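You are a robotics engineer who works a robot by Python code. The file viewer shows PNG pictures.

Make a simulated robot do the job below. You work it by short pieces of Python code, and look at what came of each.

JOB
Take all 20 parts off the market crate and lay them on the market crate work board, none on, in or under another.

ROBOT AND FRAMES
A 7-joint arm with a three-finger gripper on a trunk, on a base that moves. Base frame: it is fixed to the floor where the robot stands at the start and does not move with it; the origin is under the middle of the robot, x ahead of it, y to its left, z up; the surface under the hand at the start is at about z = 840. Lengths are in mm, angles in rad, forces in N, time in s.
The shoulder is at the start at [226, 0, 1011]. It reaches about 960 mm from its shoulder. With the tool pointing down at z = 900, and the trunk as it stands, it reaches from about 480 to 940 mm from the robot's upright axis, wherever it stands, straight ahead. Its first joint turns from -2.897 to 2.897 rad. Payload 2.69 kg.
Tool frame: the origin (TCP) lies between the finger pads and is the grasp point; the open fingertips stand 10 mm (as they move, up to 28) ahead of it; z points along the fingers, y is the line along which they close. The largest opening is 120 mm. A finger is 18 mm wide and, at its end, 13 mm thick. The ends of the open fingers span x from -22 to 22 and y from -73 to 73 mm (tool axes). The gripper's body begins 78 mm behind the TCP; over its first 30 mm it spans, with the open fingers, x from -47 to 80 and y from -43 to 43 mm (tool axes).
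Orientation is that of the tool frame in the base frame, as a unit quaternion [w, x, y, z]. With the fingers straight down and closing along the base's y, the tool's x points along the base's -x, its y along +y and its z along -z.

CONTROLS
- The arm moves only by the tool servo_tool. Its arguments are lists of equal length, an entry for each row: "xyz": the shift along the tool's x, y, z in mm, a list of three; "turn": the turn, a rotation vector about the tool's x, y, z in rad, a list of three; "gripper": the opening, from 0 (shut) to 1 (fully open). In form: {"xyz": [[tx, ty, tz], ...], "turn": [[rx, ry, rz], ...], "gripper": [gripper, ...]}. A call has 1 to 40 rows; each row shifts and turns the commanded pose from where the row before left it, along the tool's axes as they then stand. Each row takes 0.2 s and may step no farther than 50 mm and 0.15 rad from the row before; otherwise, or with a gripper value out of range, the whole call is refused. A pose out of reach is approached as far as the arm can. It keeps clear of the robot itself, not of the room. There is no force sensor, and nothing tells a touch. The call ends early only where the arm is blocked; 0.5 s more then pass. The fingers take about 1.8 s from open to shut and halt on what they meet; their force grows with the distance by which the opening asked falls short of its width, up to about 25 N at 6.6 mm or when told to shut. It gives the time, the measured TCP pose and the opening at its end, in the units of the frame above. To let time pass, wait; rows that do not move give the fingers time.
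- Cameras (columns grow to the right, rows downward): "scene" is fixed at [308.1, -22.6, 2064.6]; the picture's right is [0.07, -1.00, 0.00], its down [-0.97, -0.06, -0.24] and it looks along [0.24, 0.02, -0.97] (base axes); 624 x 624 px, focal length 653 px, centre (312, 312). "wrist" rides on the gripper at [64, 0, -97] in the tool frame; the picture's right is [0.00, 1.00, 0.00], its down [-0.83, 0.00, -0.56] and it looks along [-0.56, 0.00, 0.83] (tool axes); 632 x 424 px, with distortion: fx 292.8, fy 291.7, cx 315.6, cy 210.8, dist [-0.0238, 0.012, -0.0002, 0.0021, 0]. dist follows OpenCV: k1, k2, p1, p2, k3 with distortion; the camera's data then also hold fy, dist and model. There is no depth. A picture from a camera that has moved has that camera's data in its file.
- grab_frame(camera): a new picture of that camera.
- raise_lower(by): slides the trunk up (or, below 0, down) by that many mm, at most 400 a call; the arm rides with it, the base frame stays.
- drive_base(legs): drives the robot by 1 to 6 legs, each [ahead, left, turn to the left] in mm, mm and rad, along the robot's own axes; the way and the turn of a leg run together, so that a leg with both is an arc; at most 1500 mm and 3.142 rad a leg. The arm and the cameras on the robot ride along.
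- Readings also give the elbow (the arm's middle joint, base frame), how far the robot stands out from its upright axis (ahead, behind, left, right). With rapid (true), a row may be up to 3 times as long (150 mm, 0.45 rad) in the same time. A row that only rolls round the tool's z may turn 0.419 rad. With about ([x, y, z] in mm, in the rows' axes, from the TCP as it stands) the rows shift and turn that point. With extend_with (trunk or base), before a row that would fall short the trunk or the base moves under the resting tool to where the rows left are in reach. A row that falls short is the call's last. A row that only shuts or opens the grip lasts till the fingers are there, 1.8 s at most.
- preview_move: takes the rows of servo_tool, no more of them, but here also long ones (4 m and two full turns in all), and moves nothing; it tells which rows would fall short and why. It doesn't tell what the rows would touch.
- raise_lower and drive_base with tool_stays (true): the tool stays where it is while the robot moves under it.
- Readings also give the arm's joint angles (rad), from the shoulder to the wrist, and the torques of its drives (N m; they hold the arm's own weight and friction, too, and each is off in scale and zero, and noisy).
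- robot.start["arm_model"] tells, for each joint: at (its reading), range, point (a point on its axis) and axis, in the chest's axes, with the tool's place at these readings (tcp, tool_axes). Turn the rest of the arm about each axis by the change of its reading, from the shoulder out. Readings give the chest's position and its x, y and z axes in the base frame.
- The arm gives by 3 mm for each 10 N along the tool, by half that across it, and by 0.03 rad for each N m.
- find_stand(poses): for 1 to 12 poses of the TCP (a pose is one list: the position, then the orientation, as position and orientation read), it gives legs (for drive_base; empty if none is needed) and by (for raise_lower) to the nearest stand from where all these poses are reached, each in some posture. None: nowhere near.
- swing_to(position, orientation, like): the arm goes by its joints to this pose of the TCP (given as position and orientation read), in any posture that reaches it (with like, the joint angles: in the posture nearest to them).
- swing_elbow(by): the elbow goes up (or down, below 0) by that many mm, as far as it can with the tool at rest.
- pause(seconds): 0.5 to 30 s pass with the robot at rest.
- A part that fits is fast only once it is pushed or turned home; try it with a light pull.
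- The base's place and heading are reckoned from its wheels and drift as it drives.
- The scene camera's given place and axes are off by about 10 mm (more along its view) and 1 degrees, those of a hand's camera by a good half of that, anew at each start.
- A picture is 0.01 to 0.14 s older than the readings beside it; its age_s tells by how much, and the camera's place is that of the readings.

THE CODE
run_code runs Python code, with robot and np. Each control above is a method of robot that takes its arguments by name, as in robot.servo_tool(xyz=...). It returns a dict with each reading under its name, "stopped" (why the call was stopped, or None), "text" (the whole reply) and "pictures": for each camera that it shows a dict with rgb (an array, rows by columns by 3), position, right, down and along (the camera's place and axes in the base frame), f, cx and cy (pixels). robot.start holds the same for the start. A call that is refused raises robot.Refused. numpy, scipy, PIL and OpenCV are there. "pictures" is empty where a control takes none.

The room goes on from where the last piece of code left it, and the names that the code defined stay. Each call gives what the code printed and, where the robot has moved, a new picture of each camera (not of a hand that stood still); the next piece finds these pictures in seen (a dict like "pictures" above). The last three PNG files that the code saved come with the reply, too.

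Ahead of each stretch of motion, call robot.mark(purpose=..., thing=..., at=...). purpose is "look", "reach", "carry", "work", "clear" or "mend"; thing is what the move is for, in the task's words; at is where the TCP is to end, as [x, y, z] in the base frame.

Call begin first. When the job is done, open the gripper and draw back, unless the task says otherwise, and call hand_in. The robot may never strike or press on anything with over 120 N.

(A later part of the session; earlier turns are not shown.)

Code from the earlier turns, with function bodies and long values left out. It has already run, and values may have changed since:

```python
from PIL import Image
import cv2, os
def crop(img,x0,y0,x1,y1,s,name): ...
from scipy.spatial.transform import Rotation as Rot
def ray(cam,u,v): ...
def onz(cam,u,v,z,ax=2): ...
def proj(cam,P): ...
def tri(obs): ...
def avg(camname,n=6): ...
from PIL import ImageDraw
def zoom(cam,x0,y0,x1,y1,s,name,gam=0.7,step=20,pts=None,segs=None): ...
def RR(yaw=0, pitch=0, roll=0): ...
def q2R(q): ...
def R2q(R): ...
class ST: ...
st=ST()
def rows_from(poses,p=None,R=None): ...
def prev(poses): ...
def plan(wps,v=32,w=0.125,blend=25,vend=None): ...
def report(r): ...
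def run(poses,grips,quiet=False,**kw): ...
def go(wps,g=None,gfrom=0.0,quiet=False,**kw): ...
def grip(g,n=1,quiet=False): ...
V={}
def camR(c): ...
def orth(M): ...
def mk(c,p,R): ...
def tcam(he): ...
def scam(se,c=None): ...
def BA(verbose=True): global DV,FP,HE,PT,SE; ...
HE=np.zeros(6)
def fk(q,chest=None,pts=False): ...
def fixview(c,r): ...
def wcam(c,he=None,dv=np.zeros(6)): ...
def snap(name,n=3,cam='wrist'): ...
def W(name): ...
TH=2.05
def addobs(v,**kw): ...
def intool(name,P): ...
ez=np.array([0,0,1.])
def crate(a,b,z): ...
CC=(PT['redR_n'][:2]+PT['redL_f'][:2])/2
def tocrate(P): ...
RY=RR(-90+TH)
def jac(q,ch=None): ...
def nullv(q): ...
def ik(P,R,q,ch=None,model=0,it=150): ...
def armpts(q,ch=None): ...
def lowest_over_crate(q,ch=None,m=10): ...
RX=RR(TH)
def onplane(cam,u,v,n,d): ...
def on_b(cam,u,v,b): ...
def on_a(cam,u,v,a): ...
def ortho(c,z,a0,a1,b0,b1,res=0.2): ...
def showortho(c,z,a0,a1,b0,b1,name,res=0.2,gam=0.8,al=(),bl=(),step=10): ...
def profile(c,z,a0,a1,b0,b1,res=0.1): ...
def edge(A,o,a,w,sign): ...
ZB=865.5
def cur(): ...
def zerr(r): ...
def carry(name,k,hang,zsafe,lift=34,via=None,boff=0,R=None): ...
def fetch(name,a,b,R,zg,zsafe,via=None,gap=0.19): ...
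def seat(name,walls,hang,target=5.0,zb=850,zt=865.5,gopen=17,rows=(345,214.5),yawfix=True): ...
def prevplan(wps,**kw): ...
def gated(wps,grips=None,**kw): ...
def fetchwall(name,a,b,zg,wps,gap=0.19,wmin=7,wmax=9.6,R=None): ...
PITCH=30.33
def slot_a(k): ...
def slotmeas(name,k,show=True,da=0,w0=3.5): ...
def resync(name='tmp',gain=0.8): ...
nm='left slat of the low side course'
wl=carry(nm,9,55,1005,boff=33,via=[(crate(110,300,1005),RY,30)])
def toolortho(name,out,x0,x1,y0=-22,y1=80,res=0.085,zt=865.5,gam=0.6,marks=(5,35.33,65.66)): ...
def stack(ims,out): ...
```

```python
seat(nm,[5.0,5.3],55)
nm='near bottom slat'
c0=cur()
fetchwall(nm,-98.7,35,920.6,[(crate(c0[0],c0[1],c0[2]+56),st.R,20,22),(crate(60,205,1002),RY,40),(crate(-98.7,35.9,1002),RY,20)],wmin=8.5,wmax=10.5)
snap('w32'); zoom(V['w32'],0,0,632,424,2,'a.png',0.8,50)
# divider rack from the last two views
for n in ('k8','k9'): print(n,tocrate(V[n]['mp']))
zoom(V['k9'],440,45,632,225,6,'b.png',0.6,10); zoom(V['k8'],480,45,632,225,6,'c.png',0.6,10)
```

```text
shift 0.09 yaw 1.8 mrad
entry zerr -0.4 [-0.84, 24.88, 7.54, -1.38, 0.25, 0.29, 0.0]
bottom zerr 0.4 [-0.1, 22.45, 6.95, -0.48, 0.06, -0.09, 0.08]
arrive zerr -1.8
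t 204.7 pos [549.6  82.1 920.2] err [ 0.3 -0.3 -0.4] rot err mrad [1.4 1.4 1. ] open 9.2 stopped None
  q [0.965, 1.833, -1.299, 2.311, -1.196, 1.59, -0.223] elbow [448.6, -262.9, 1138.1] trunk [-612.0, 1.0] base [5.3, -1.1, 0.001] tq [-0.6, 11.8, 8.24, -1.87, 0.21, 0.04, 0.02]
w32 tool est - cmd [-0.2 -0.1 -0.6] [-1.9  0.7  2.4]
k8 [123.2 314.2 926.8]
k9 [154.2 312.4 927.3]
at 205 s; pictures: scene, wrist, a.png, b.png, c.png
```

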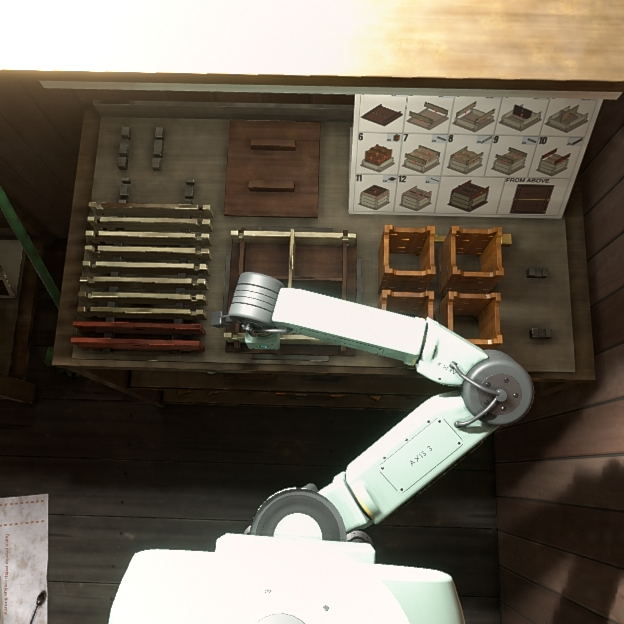

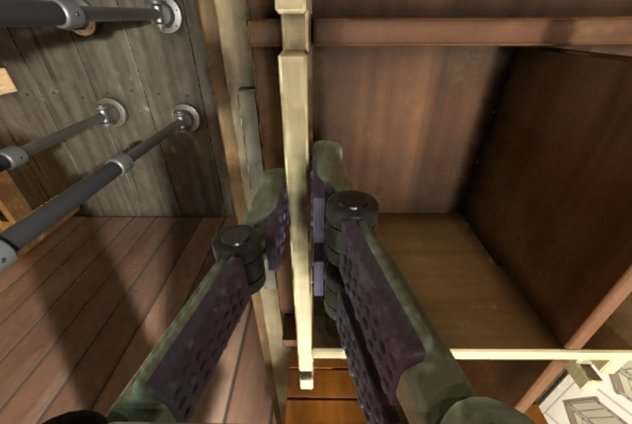

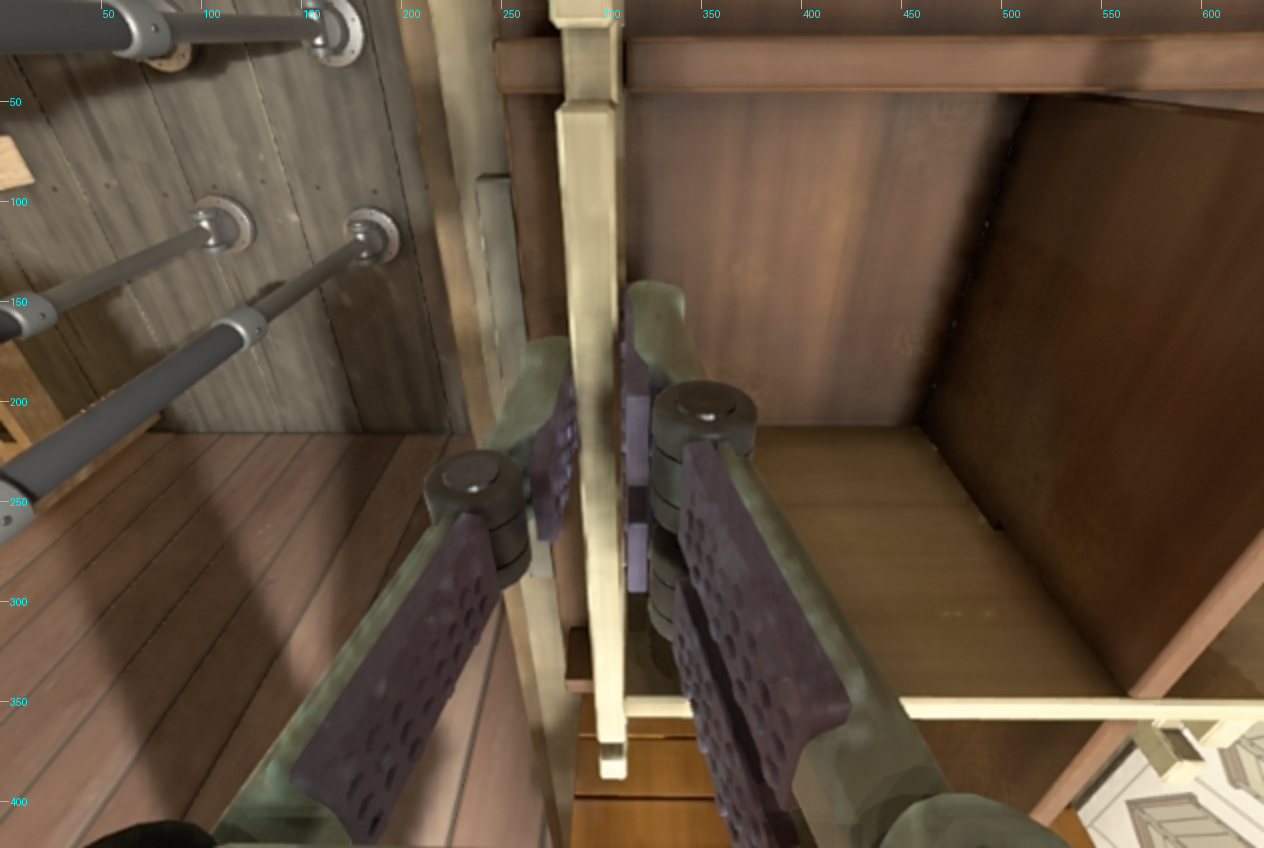

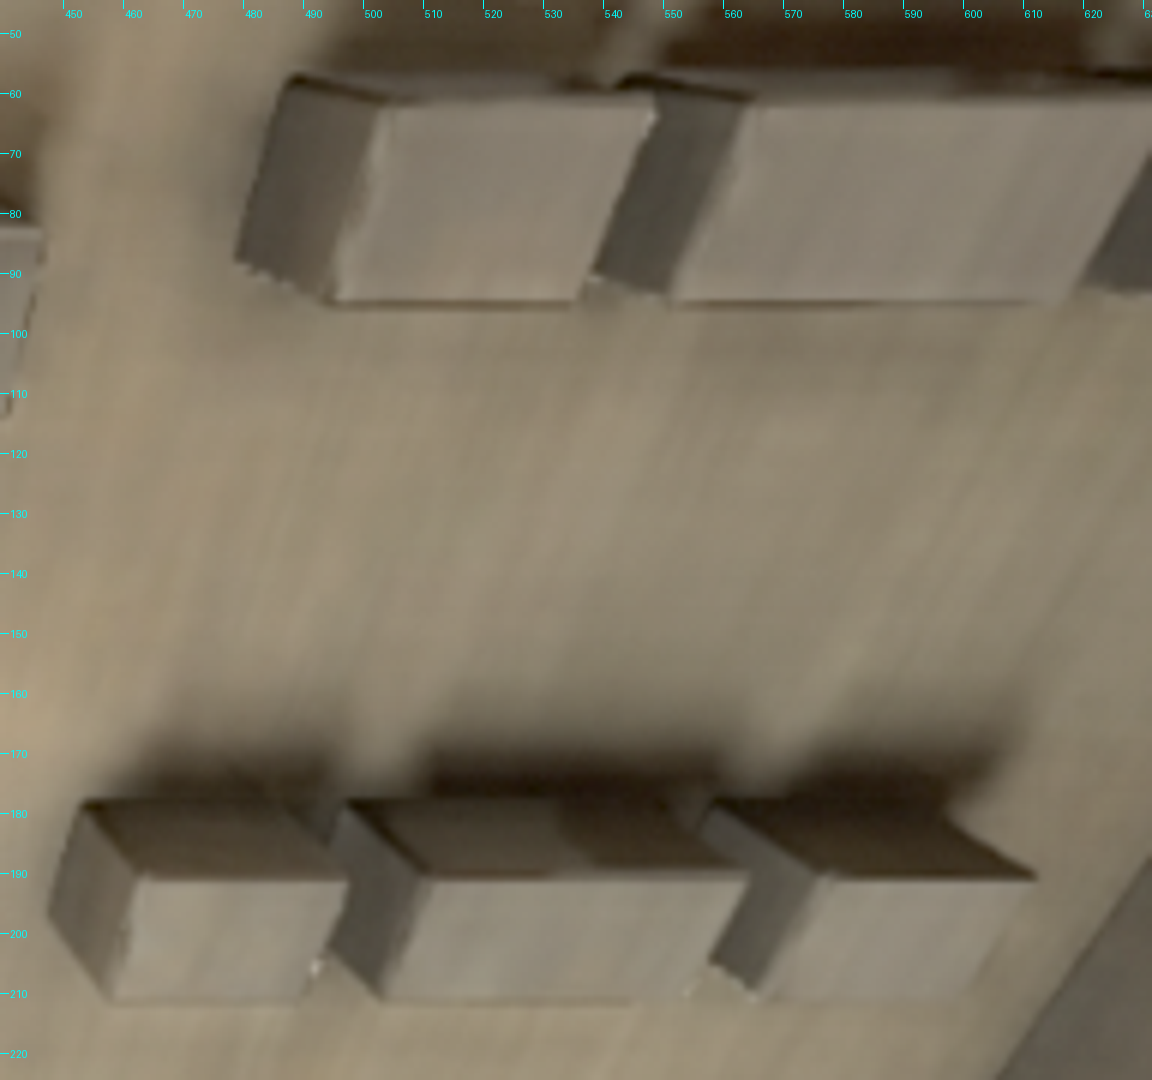

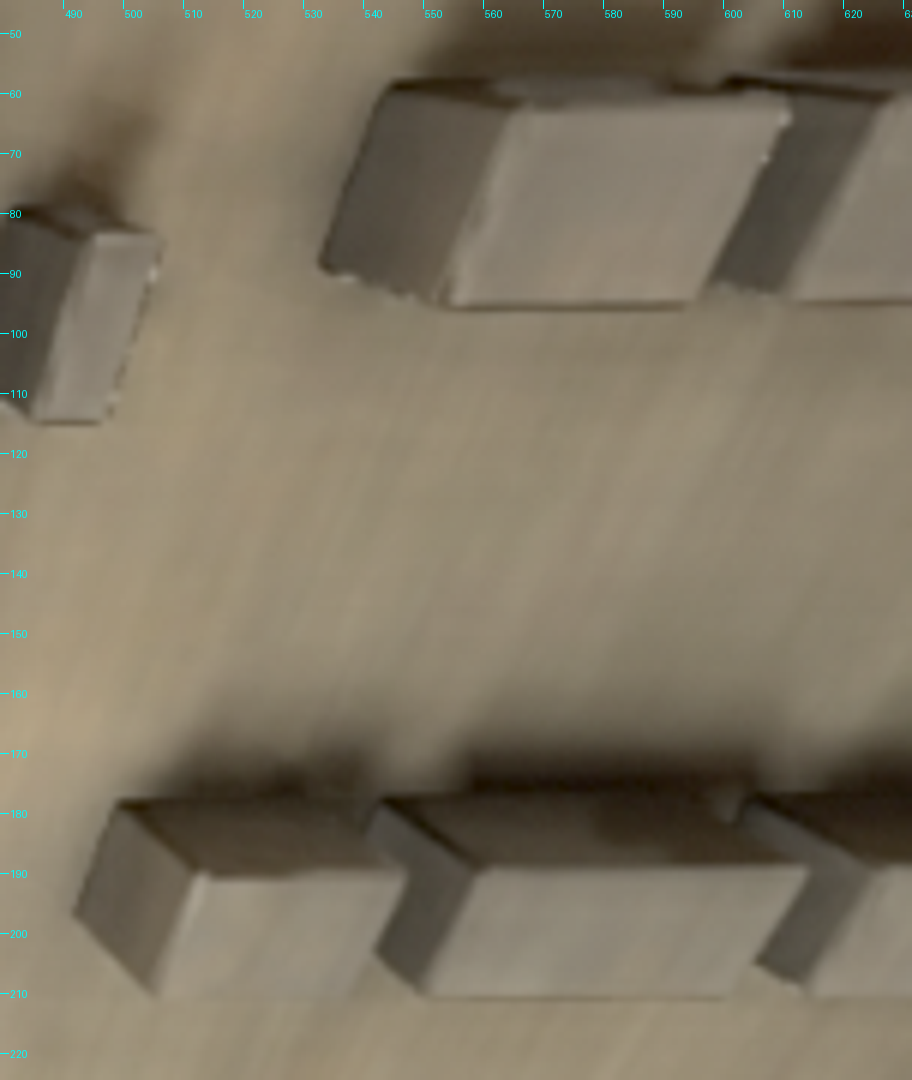

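```python
A_=W('k9');B_=W('k8')
for k,(a,b) in dict(top1=((494.5,95.5),(553.5,96)),bot1=((478.5,87.5),(532.5,89)),top2=((457.5,211.5),(505.5,211)),bot2=((447.5,197),(491.5,197)),top3=((503,211),(550.5,210.5))).items():
    P,e=tri([(A_,*a),(B_,*b)]); print(k,tocrate(P),np.array(e))
for z in (865.5,868):
  print(z,[tocrate(onz(A_,*uv,z))[:2] for uv in [(498,78),(542.5,78),(557.5,78),(625,78),(461,201),(493.5,201),(507,201),(559.5,201),(570,201),(606,201),(520,62),(515,95),(480,191),(475,211)]])
print('foot',tocrate(onz(A_,478.5,87.5,850)),tocrate(onz(A_,447.5,197,850)),tocrate(onz(A_,453.5,178,850)))
# stand search
def stand_chest(dx,dy): return np.array(st.last['chest position'])+[dx,dy,0]
qn=np.array(st.last['joint angles'])
for dx,dy in ((125,60),(135,60),(120,80)):
    ch=stand_chest(dx,dy); print(dx,dy)
    for nme,P,R in [('div2 high',crate(318,318,1000),RY),('div2',crate(318,318,950),RY),('div1 +30',crate(277,348,1000),RY),('dark',crate(0,0,962),RY),('dark hi',crate(0,0,1040),RY),('light -30',crate(-30,0,962),RX),('light hi',crate(-30,0,1075),RX),('light +30',crate(30,0,1075),RX),('far slat',crate(98,35,920),RY),('slot11',crate(214,315,905),RY)]:
        q,e=ik(P,R,qn,ch,0,70); print('  ',nme,round(e,1),np.round(q,2).tolist(),armpts(q,ch)[2])
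```

```text
top1 [255.  345.9 861.6] [1.  1.1]
bot1 [254.  346.5 845. ] [0.5 0.5]
top2 [252.8 275.  865.2] [1.3 1.3]
bot2 [254.5 273.4 844.6] [1. 1.]
top3 [284.1 273.8 862.9] [1.2 1.1]
865.5 [array([251.7, 354.5]), array([273.9, 354.6]), array([281.4, 354.6]), array([314.7, 354.4]), array([253. , 282.2]), array([273.7, 282.2]), array([282.3, 282.2]), array([315.9, 282.2]), array([322.6, 282.2]), array([345.4, 282.2]), array([259.9, 361.7]), array([263.3, 346.4]), array([262.8, 289.5]), array([264.2, 274.6])]
868 [array([250.3, 354.9]), array([272.1, 355. ]), array([279.5, 355. ]), array([312.2, 354.8]), array([251.5, 283.7]), array([271.9, 283.7]), array([280.4, 283.7]), array([313.4, 283.8]), array([320. , 283.8]), array([342.5, 283.7]), array([258.4, 362. ]), array([261.6, 347. ]), array([261.2, 290.9]), array([262.6, 276.2])]
foot [251.5 347.1 850. ] [251.8 275.9 850. ] [252.1 290.6 850. ]
125 60
   div2 high 0.0 [-0.2, 1.86, -1.56, 0.54, -1.43, 1.83, -0.84] [ 681.3  164.1 1138.7]
   div2 0.0 [-0.12, 1.8, -1.56, 0.71, -1.43, 1.75, -0.76] [ 694.4  138.7 1116.2]
   div1 +30 0.0 [-0.14, 1.88, -1.53, 0.8, -1.37, 1.81, -0.65] [ 685.9  142.  1143.5]
   dark 0.0 [1.29, 1.81, -1.12, 2.36, -1.08, 1.7, -0.45] [ 478.  -262.5 1135.3]
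   dark hi 0.0 [1.27, 1.89, -0.96, 2.22, -0.93, 1.82, -0.47] [ 479.  -250.3 1167.3]
   light -30 0.0 [1.27, 1.68, -1.03, 2.44, -1.07, 1.82, -1.91] [ 485.6 -270.1 1091.6]
   light hi 0.0 [1.17, 1.79, -0.78, 2.21, -0.86, 2.01, -1.88] [ 507.4 -248.6 1137.7]
   light +30 0.0 [1.13, 1.85, -0.92, 2.07, -0.97, 1.96, -2.02] [ 521.5 -234.7 1154.6]
   far slat 0.0 [1.03, 1.83, -1.37, 2.12, -1.25, 1.61, -0.49] [ 557.9 -219.6 1131.4]
   slot11 0.0 [0.15, 1.78, -1.54, 1.38, -1.37, 1.64, -0.36] [ 704.2   43.6 1109.6]
135 60
   div2 high 0.0 [-0.15, 1.87, -1.55, 0.66, -1.4, 1.82, -0.78] [ 695.8  145.9 1140.7]
   div2 0.0 [-0.09, 1.8, -1.56, 0.79, -1.41, 1.74, -0.71] [ 706.7  125.5 1117.9]
   div1 +30 0.0 [-0.11, 1.88, -1.53, 0.87, -1.36, 1.8, -0.6] [ 697.7  131.8 1145.2]
   dark 0.0 [1.3, 1.81, -1.1, 2.38, -1.07, 1.7, -0.43] [ 483.3 -265.  1133.3]
   dark hi 0.0 [1.28, 1.89, -0.94, 2.24, -0.91, 1.82, -0.45] [ 485.  -252.9 1165.1]
   light -30 0.0 [1.28, 1.67, -1.01, 2.46, -1.06, 1.83, -1.89] [ 492.8 -271.9 1088.2]
   light hi 0.7 [1.18, 1.79, -0.76, 2.24, -0.84, 2.01, -1.86] [ 515.1 -250.3 1136. ]
   light +30 0.0 [1.14, 1.84, -0.9, 2.09, -0.95, 1.97, -2.0] [ 529.  -237.2 1151.9]
   far slat 0.0 [1.05, 1.82, -1.36, 2.15, -1.24, 1.6, -0.47] [ 563.3 -222.9 1131.7]
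   slot11 0.0 [0.16, 1.78, -1.54, 1.42, -1.36, 1.63, -0.33] [ 713.7   39.4 1111. ]
120 80
   div2 high 0.0 [-0.14, 1.87, -1.55, 0.61, -1.41, 1.82, -0.84] [ 681.9  162.9 1139.7]
   div2 0.0 [-0.07, 1.8, -1.56, 0.75, -1.42, 1.75, -0.77] [ 692.9  140.1 1117.1]
   div1 +30 0.0 [-0.08, 1.88, -1.53, 0.85, -1.36, 1.81, -0.65] [ 684.6  142.7 1144.6]
   dark 0.0 [1.33, 1.8, -1.13, 2.34, -1.1, 1.72, -0.51] [ 458.3 -249.7 1129.6]
   dark hi 0.0 [1.31, 1.87, -0.96, 2.2, -0.95, 1.84, -0.53] [ 462.1 -237.6 1160.9]
   light -30 0.0 [1.32, 1.66, -1.03, 2.42, -1.09, 1.84, -1.99] [ 463.4 -257.7 1085.3]
   light hi 3.0 [1.23, 1.78, -0.79, 2.2, -0.88, 2.01, -1.95] [ 486.4 -237.4 1133.8]
   light +30 0.0 [1.17, 1.84, -0.92, 2.05, -0.99, 1.98, -2.08] [ 505.6 -222.6 1149.7]
   far slat 0.0 [1.08, 1.82, -1.37, 2.1, -1.26, 1.61, -0.55] [ 541.3 -208.7 1128.9]
   slot11 0.0 [0.2, 1.78, -1.54, 1.41, -1.37, 1.63, -0.38] [ 697.8   46.5 1110.4]
at 205 s; pictures: none, as the robot has not moved
```

```python
_fk0=fk
def fk(q,chest=None,pts=False):
    ch=np.array(st.last['chest position'] if chest is None else chest); Cx=np.array(st.last['chest axes']).T
    if pts: return [(Cx@a+ch,Cx@b) for a,b in _fk0(q,np.zeros(3),True)]
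    P,Q=_fk0(q,np.zeros(3)); return Cx@P+ch,Cx@Q
robot.mark(purpose='carry',thing=nm,at=crate(slot_a(10),316,905).tolist())
r=gated([(crate(-98.7,35.9,956),RY,0,12),(crate(-101,35.9,1026),RY,0,22)])
b0=np.array(r['robot x, y, heading'])
r=robot.drive_base(legs=[[125,60,0]]); st.last=r; print(r['text'])
b1=np.array(r['robot x, y, heading']); dth=b1[2]-b0[2]; Rz=Rot.from_rotvec([0,0,dth]).as_matrix()
st.p=Rz@(st.p-[b0[0],b0[1],0])+[b1[0],b1[1],0]; st.R=Rz@st.R
snap('w33'); zoom(V['w33'],0,0,632,424,2,'a.png',0.8,50)
showortho(W('w33'),888.8,-130,240,-130,200,'b.png',0.33,al=[-118,118],bl=[93.8,103.2,-93.8,-103.2])
```

```text
t 206.7 pos [ 546.8   82.7 1025.9] err [-0.2  0.4 -0.1] rot err mrad [-1.4  1.4  2.4] open 9.2 stopped None
  q [0.963, 1.943, -1.072, 2.159, -0.977, 1.744, -0.264] elbow [440.0, -255.5, 1177.8] trunk [-612.0, 1.0] base [5.3, -1.1, 0.001] tq [-0.25, 12.15, 8.02, -3.92, 0.01, 0.04, 0.06]
t: 208.4
position: [671.6, 144.6, 1025.9]
orientation: [0.0, 0.693, 0.721, -0.001]
opening: 9.2
joint angles: [0.963, 1.943, -1.072, 2.161, -0.977, 1.744, -0.264]
joint torques: [-0.39, 11.68, 8.25, -3.69, -0.09, -0.04, 0.04]
elbow: [565.4, -193.7, 1181.2]
trunk travel left (down, up): [-611.0, 2.0]
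robot x, y, heading: [126.3, 59.1, 0.002]
stands out: [590.0, 306.0, 306.0, 316.0]
chest position: [250.2, 60.3, 1034.1]
chest axes: [[1.0, 0.0028, 0.0002], [-0.0028, 1.0, 0.0001], [-0.0002, -0.0001, 1.0]]
w33 tool est - cmd [ 2.2  1.  -0.4] [-3.3  2.   5.3]
at 208 s; pictures: scene, wrist, a.png, b.png
```

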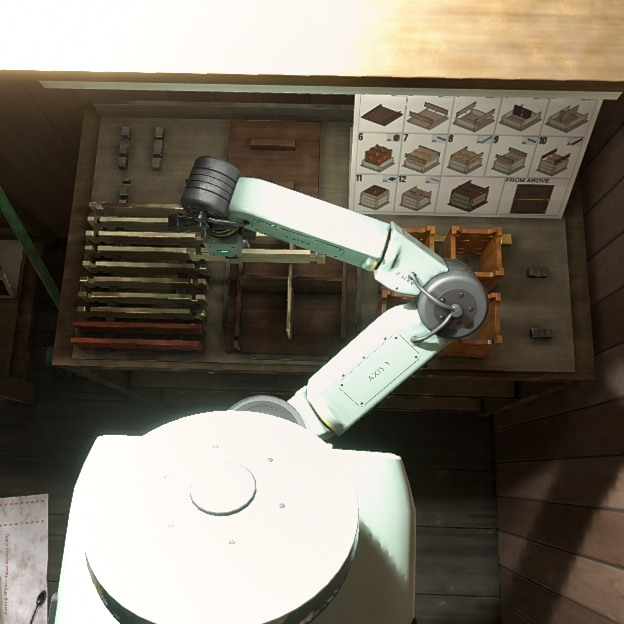

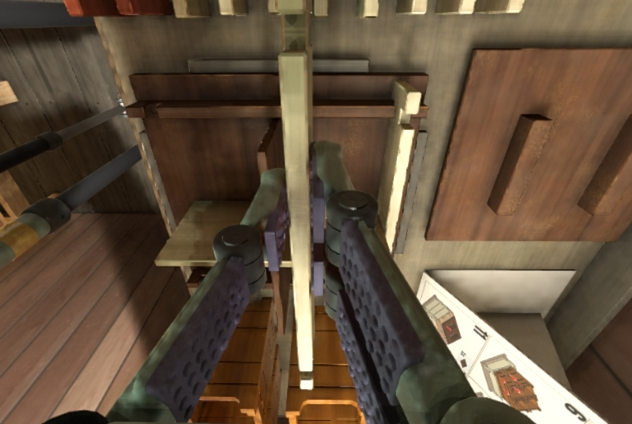

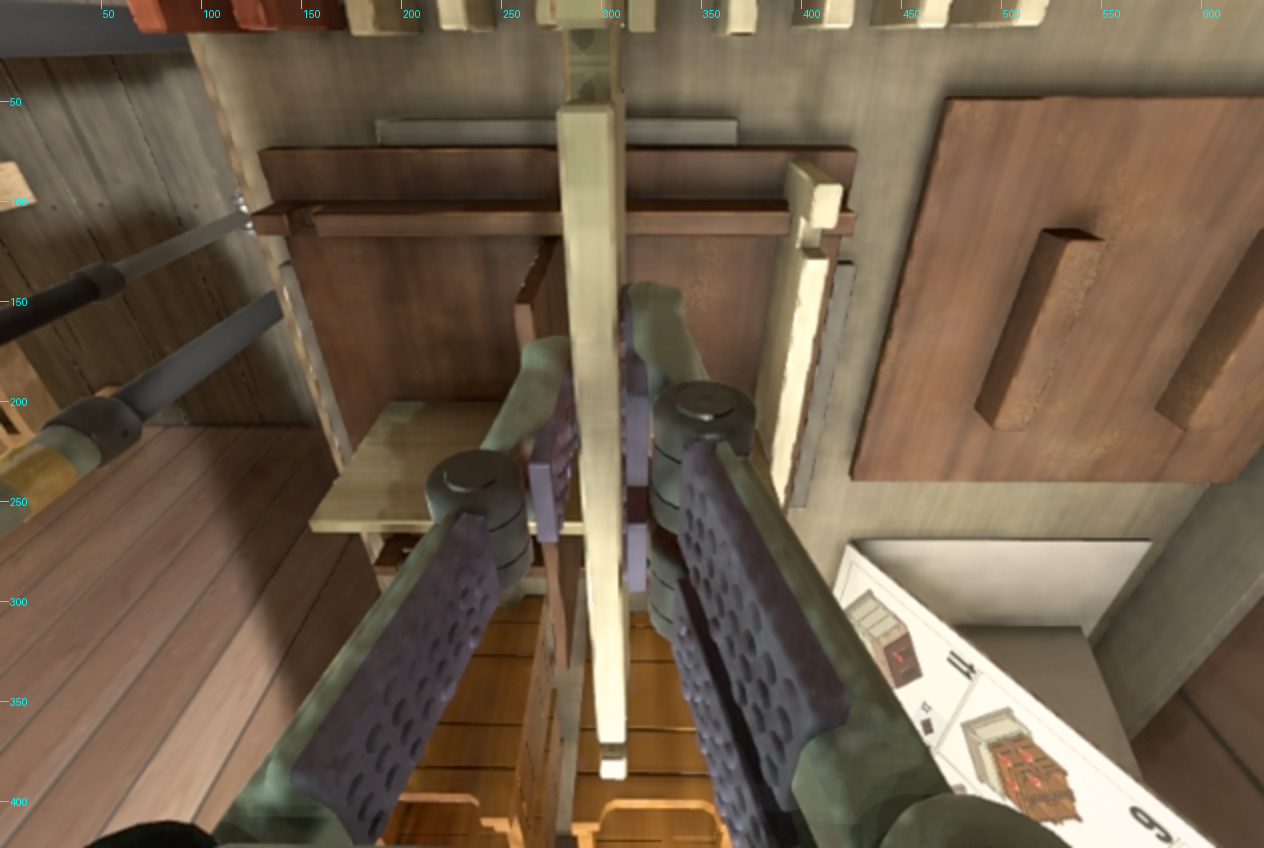

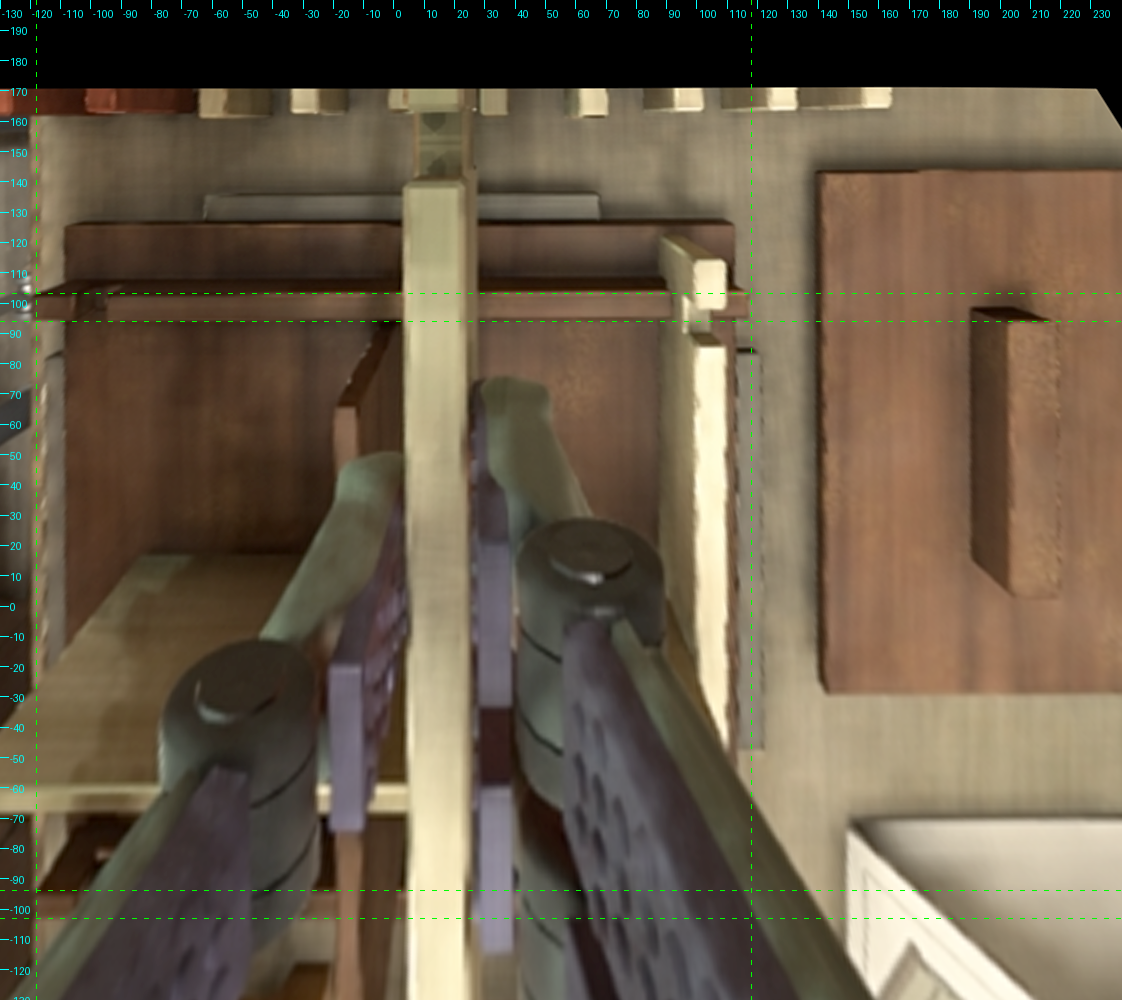

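```python
CC=CC+np.array([-1.0,0.8]); TH+=0.15
ex=np.array([np.cos(np.radians(TH)),np.sin(np.radians(TH)),0]); ey=np.array([-ex[1],ex[0],0]); RY=RR(-90+TH); RX=RR(TH)
st.p=st.p+np.array([1.8,0.8,-0.3]); st.R=Rot.from_rotvec([-0.0015,0.001,0.004]).as_matrix()@st.R
def hover(k,ak,bb,z,via):
    r=gated(via+[(crate(ak,bb,z+50),RY,22),(crate(ak,bb,z),RY,0,18)],v=32); snap(k)
hover('k10',slot_a(10),316,865.5+55+8,[(crate(150,280,1020),RY,40)])
wl=slotmeas('k10',10)
stack([toolortho(n,None,19,43) for n in ('k6','k9')]+[toolortho('k10',None,17,41),toolortho('k10',None,-114,-90)],'a.png')
```

```text
t 211.5 pos [820.9 373.3 925.9] err [ 0.8 -0.4 -2.6] rot err mrad [-1.4  1.4  1.2] open 9.2 stopped None
  q [0.178, 1.85, -1.541, 1.478, -1.293, 1.627, -0.295] elbow [696.0, 34.2, 1131.3] trunk [-611.0, 2.0] base [126.7, 59.3, 0.002] tq [-0.88, 19.17, 10.24, -1.47, -0.08, 0.03, 0.03]
k10 tool est - cmd [ 0.8 -0.1 -1.2] [-1.8  1.9  1.8]
 row 341 {1: (7.03, 3.4)}
 row 211 {}
 walls y [nan, nan] tool a-ak 0.77 b 315.9 z 927.3
at 211 s; pictures: scene, wrist, c.png, a.png
```

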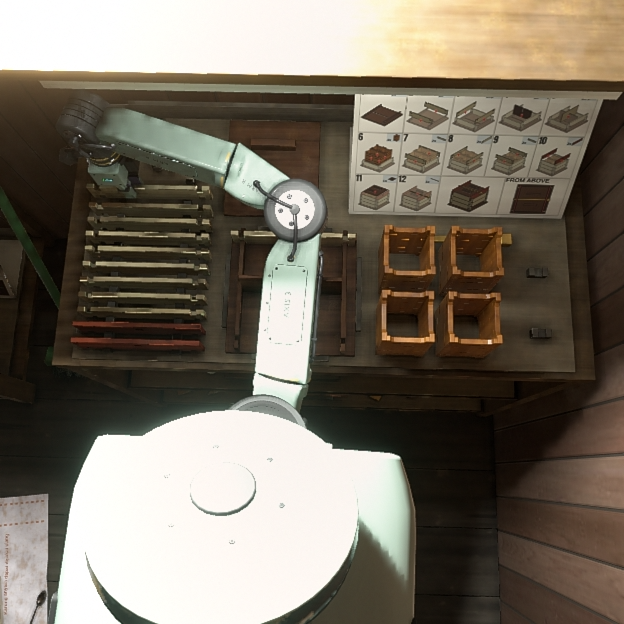

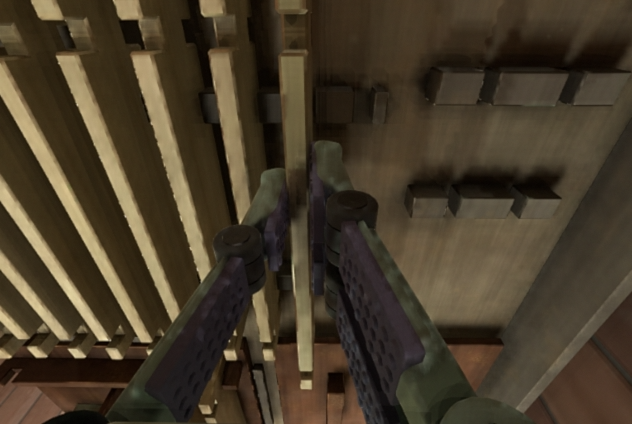

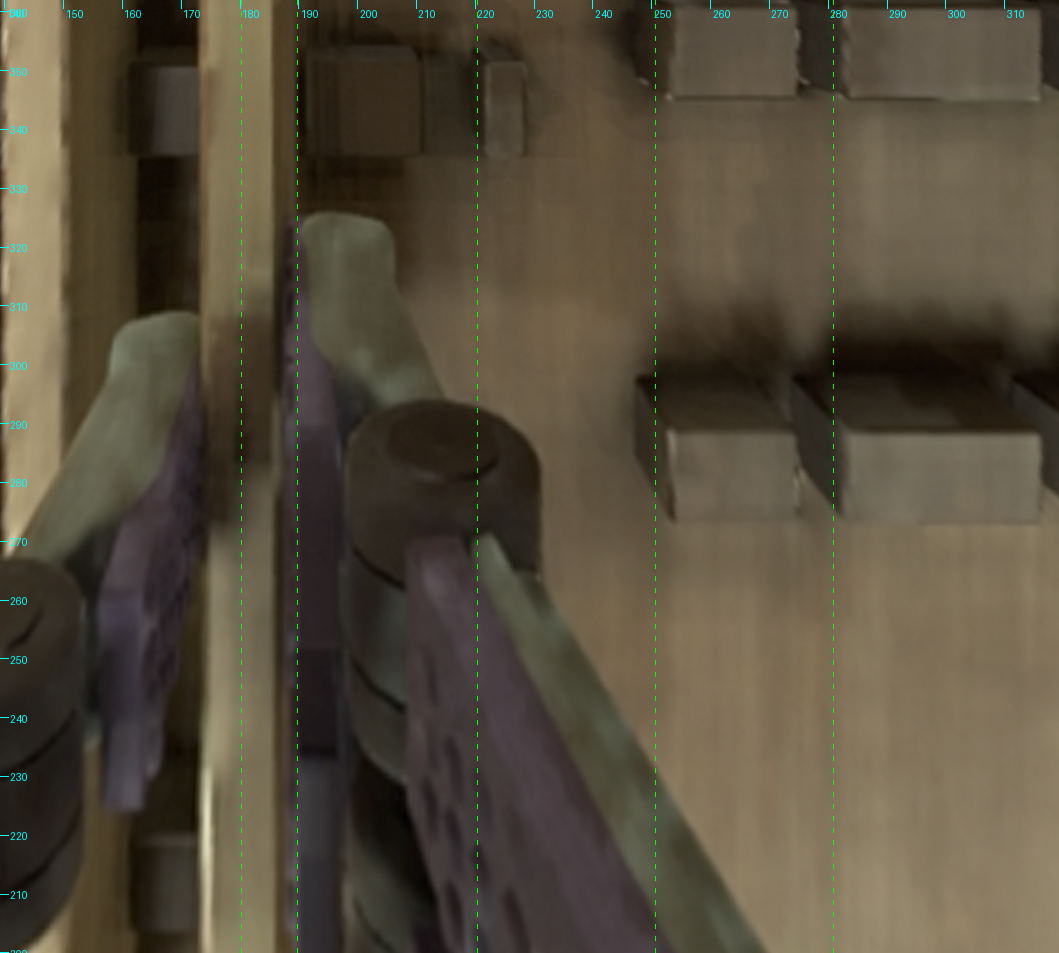

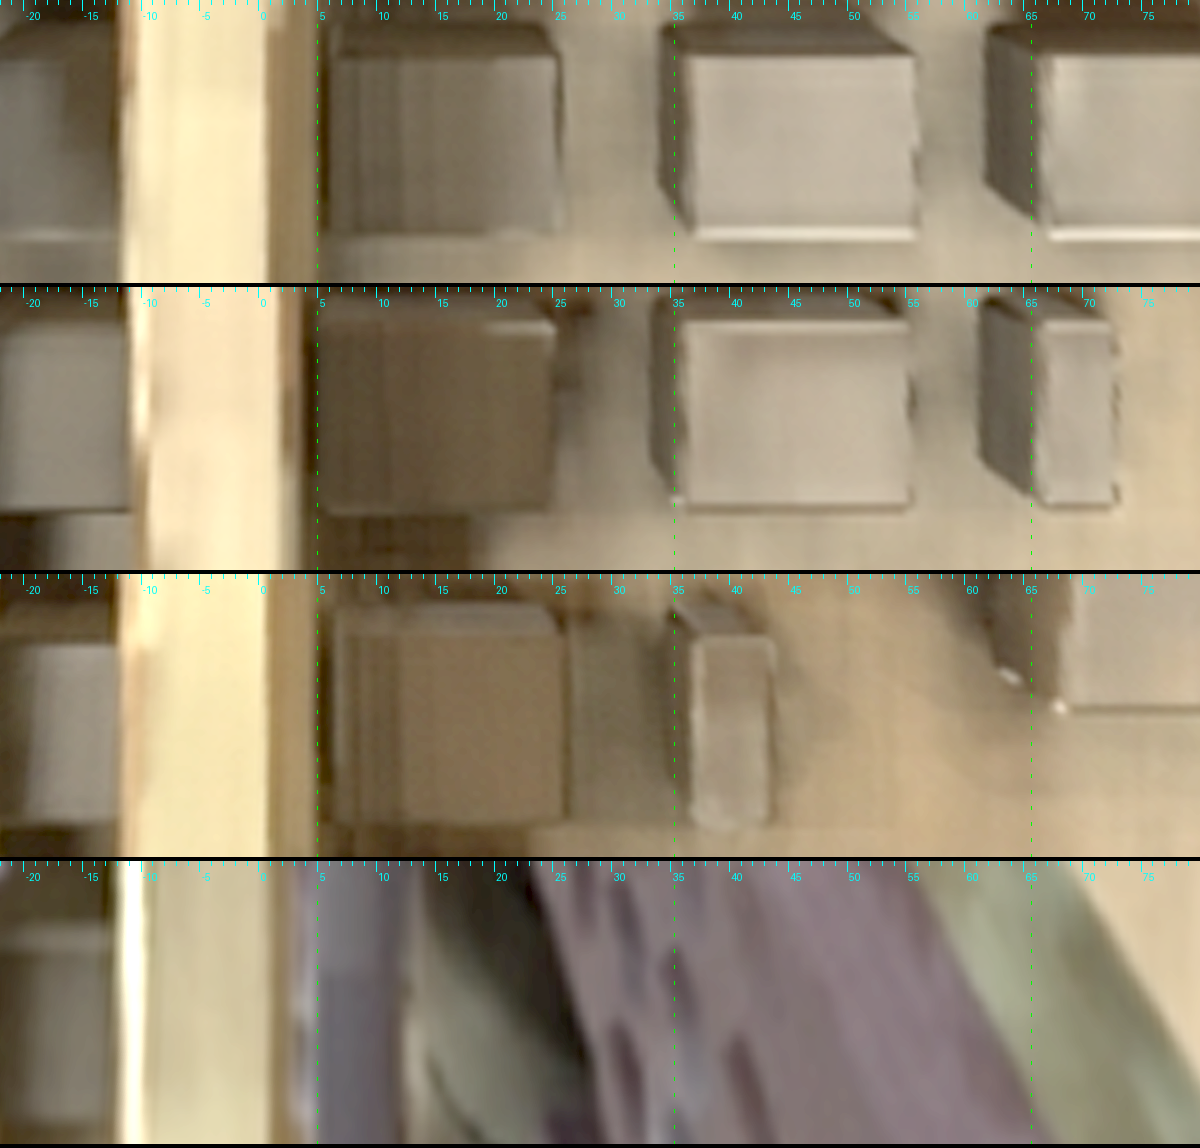

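```python
seat(nm,[6.1,6.3],55)
nm='far bottom slat'
c0=cur()
fetchwall(nm,98.8,35,920.8,[(crate(c0[0],c0[1],c0[2]+68),st.R,20,22),(crate(98.8,35.9,975),RY,18)],wmin=8.5,wmax=10.5)
snap('w34'); zoom(V['w34'],0,0,632,424,2,'b.png',0.8,50)
robot.mark(purpose='carry',thing=nm,at=crate(slot_a(11),316,905).tolist())
hover('k11',slot_a(11)+0.8,316,865.5+55+8,[(crate(98.8,35.9,955),RY,0,12),(crate(101,35.9,980),RY,10,20),(crate(200,285,984),RY,20)])
stack([toolortho('k10',None,17,41,y0=-45,y1=57),toolortho('k10',None,-114,-90,y0=-45,y1=57),toolortho('k11',None,17,41,y0=-45,y1=57),toolortho('k11',None,-114,-90,y0=-45,y1=57)],'a.png')
```

```text
shift 1.16 yaw 1.2 mrad
entry zerr -1.8 [-0.86, 19.93, 10.74, -1.7, -0.08, 0.03, -0.05]
bottom zerr 1.5 [-1.21, 17.55, 8.37, -1.28, -0.18, 0.13, 0.03]
arrive zerr -0.0
t 218.2 pos [746.5  91.1 920.1] err [ 1.   0.6 -0.7] rot err mrad [-0.1  2.8 -0.2] open 9.2 stopped None
  q [1.018, 1.777, -1.342, 2.114, -1.274, 1.656, -0.473] elbow [563.5, -219.8, 1117.2] trunk [-611.0, 2.0] base [126.7, 59.3, 0.002] tq [-0.72, 13.93, 9.59, -2.17, -0.3, -0.09, 0.01]
w34 tool est - cmd [ 0.6  0.5 -0.2] [-0.6  1.9  0.5]
t 222.2 pos [852.3 375.3 926.8] err [ 1.5  0.4 -1.7] rot err mrad [-0.1  2.8 -1.6] open 9.2 stopped None
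  q [0.138, 1.843, -1.564, 1.351, -1.306, 1.635, -0.384] elbow [699.0, 50.0, 1127.1] trunk [-611.0, 2.0] base [126.7, 59.3, 0.002] tq [-0.58, 20.74, 9.93, -1.35, -0.1, -0.04, 0.06]
k11 tool est - cmd [ 1.2  1.1 -0.5] [0.2 1.  0.9]
at 222 s; pictures: scene, wrist, b.png, a.png
```

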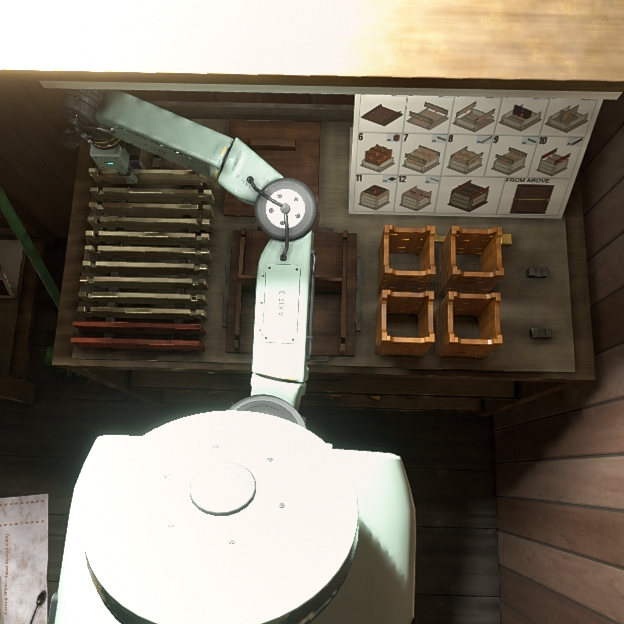

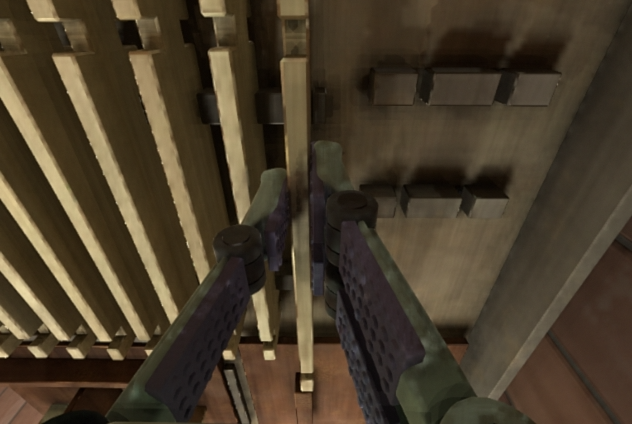

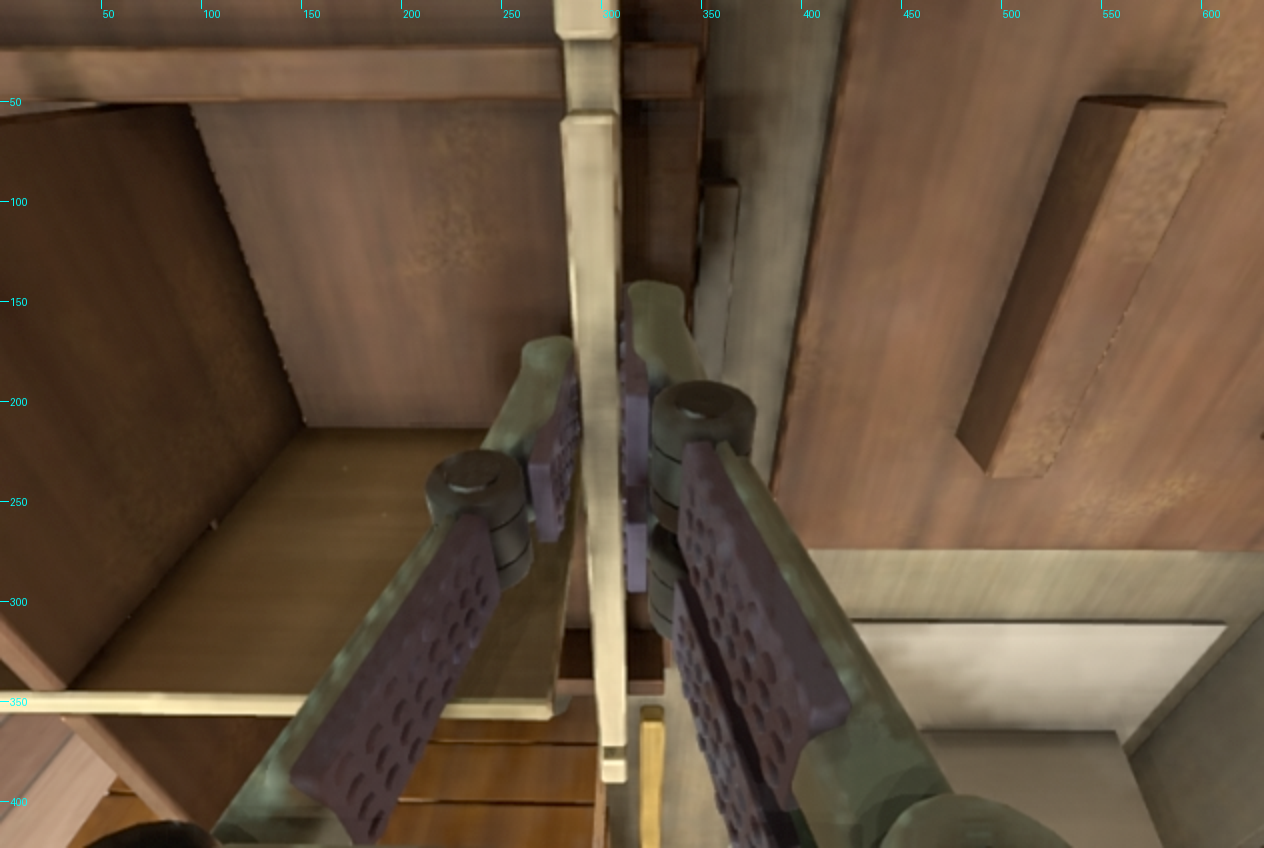

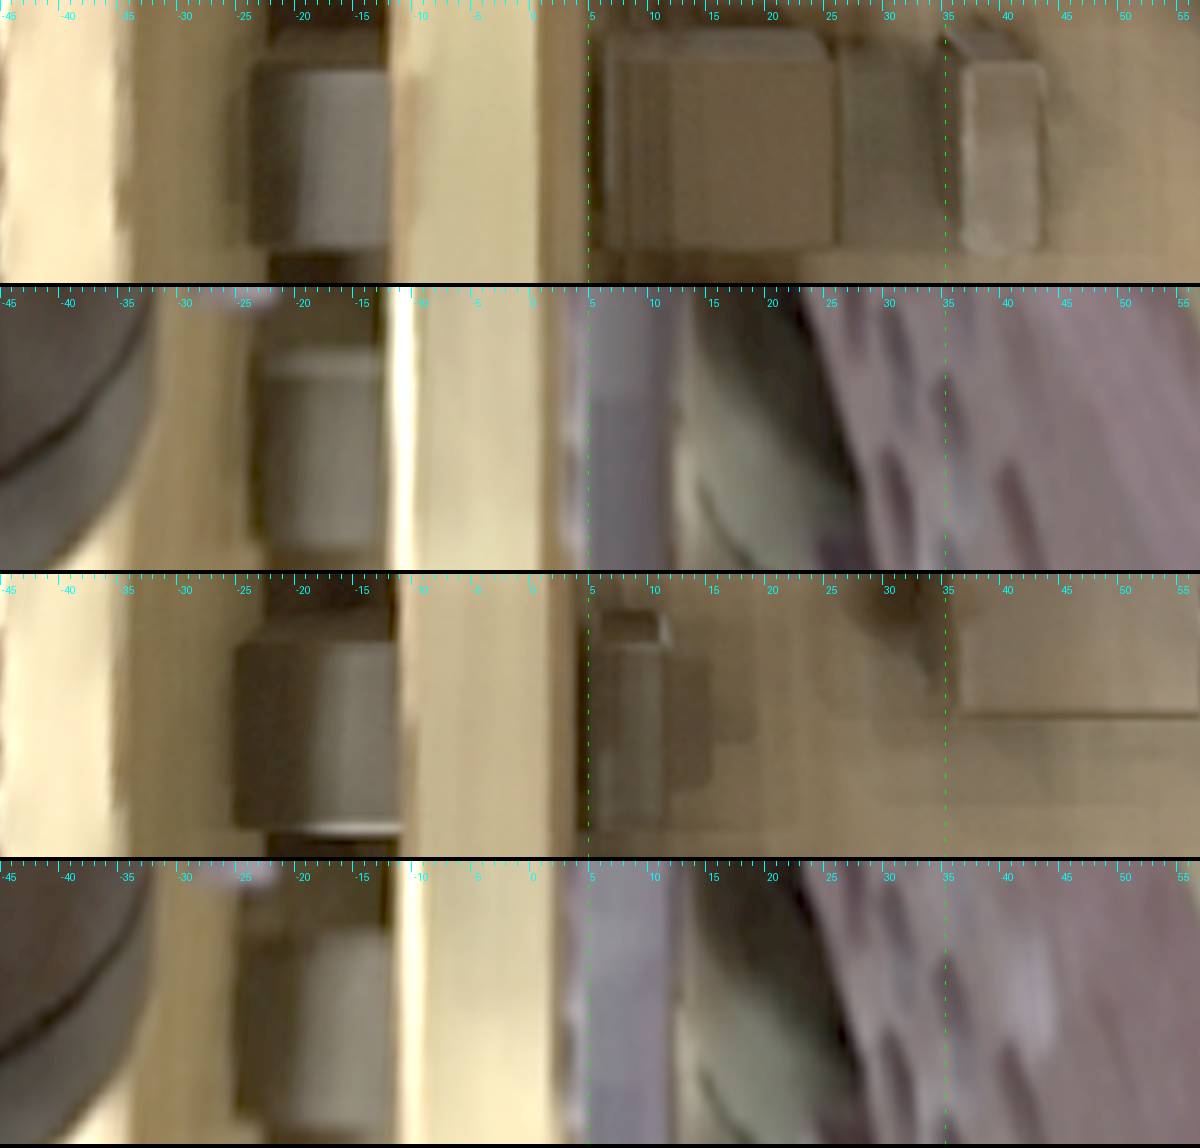

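```python
seat(nm,[4.9,5.1],55)
nm='light divider'
c0=cur(); robot.mark(purpose='reach',thing=nm,at=crate(31,0,963).tolist())
wps=[(crate(c0[0],c0[1],c0[2]+58),st.R,20,22),(crate(150,190,1010),RR(-55),40),(crate(31,-0.5,1015),RX,14),(crate(31,-0.5,994),RX,0,14)]
r=gated(wps,v=34)
snap('w35'); zoom(V['w35'],0,0,632,424,2,'a.png',0.8,50)
showortho(W('w35'),955.5,-60,110,-60,100,'b.png',0.16,al=[-2.5,2.5],bl=[2.5,-2.5]); print(tocrate(V['w35']['mp']))
```

```text
shift -0.04 yaw 1.2 mrad
entry zerr 0.3 [-0.57, 20.8, 9.84, -1.39, -0.04, -0.1, -0.01]
bottom zerr 1.4 [-0.76, 19.01, 8.93, -0.39, 0.28, 0.1, 0.1]
t 228.5 pos [678.   52.  994.4] err [-1.2  0.5  0.4] rot err mrad [-3.9 -4.1 -0.4] open 16.8 stopped None
  q [1.234, 1.862, -1.107, 2.227, -1.056, 1.737, -2.072] elbow [496.6, -251.2, 1154.5] trunk [-611.0, 2.0] base [126.7, 59.3, 0.002] tq [-0.95, 11.47, 7.97, -3.27, -0.06, -0.01, 0.1]
w35 tool est - cmd [-0.7  0.1  0.6] [-3.2 -3.5  0.9]
[ 30.3  -0.3 994.6]
at 229 s; pictures: scene, wrist, a.png, b.png
```

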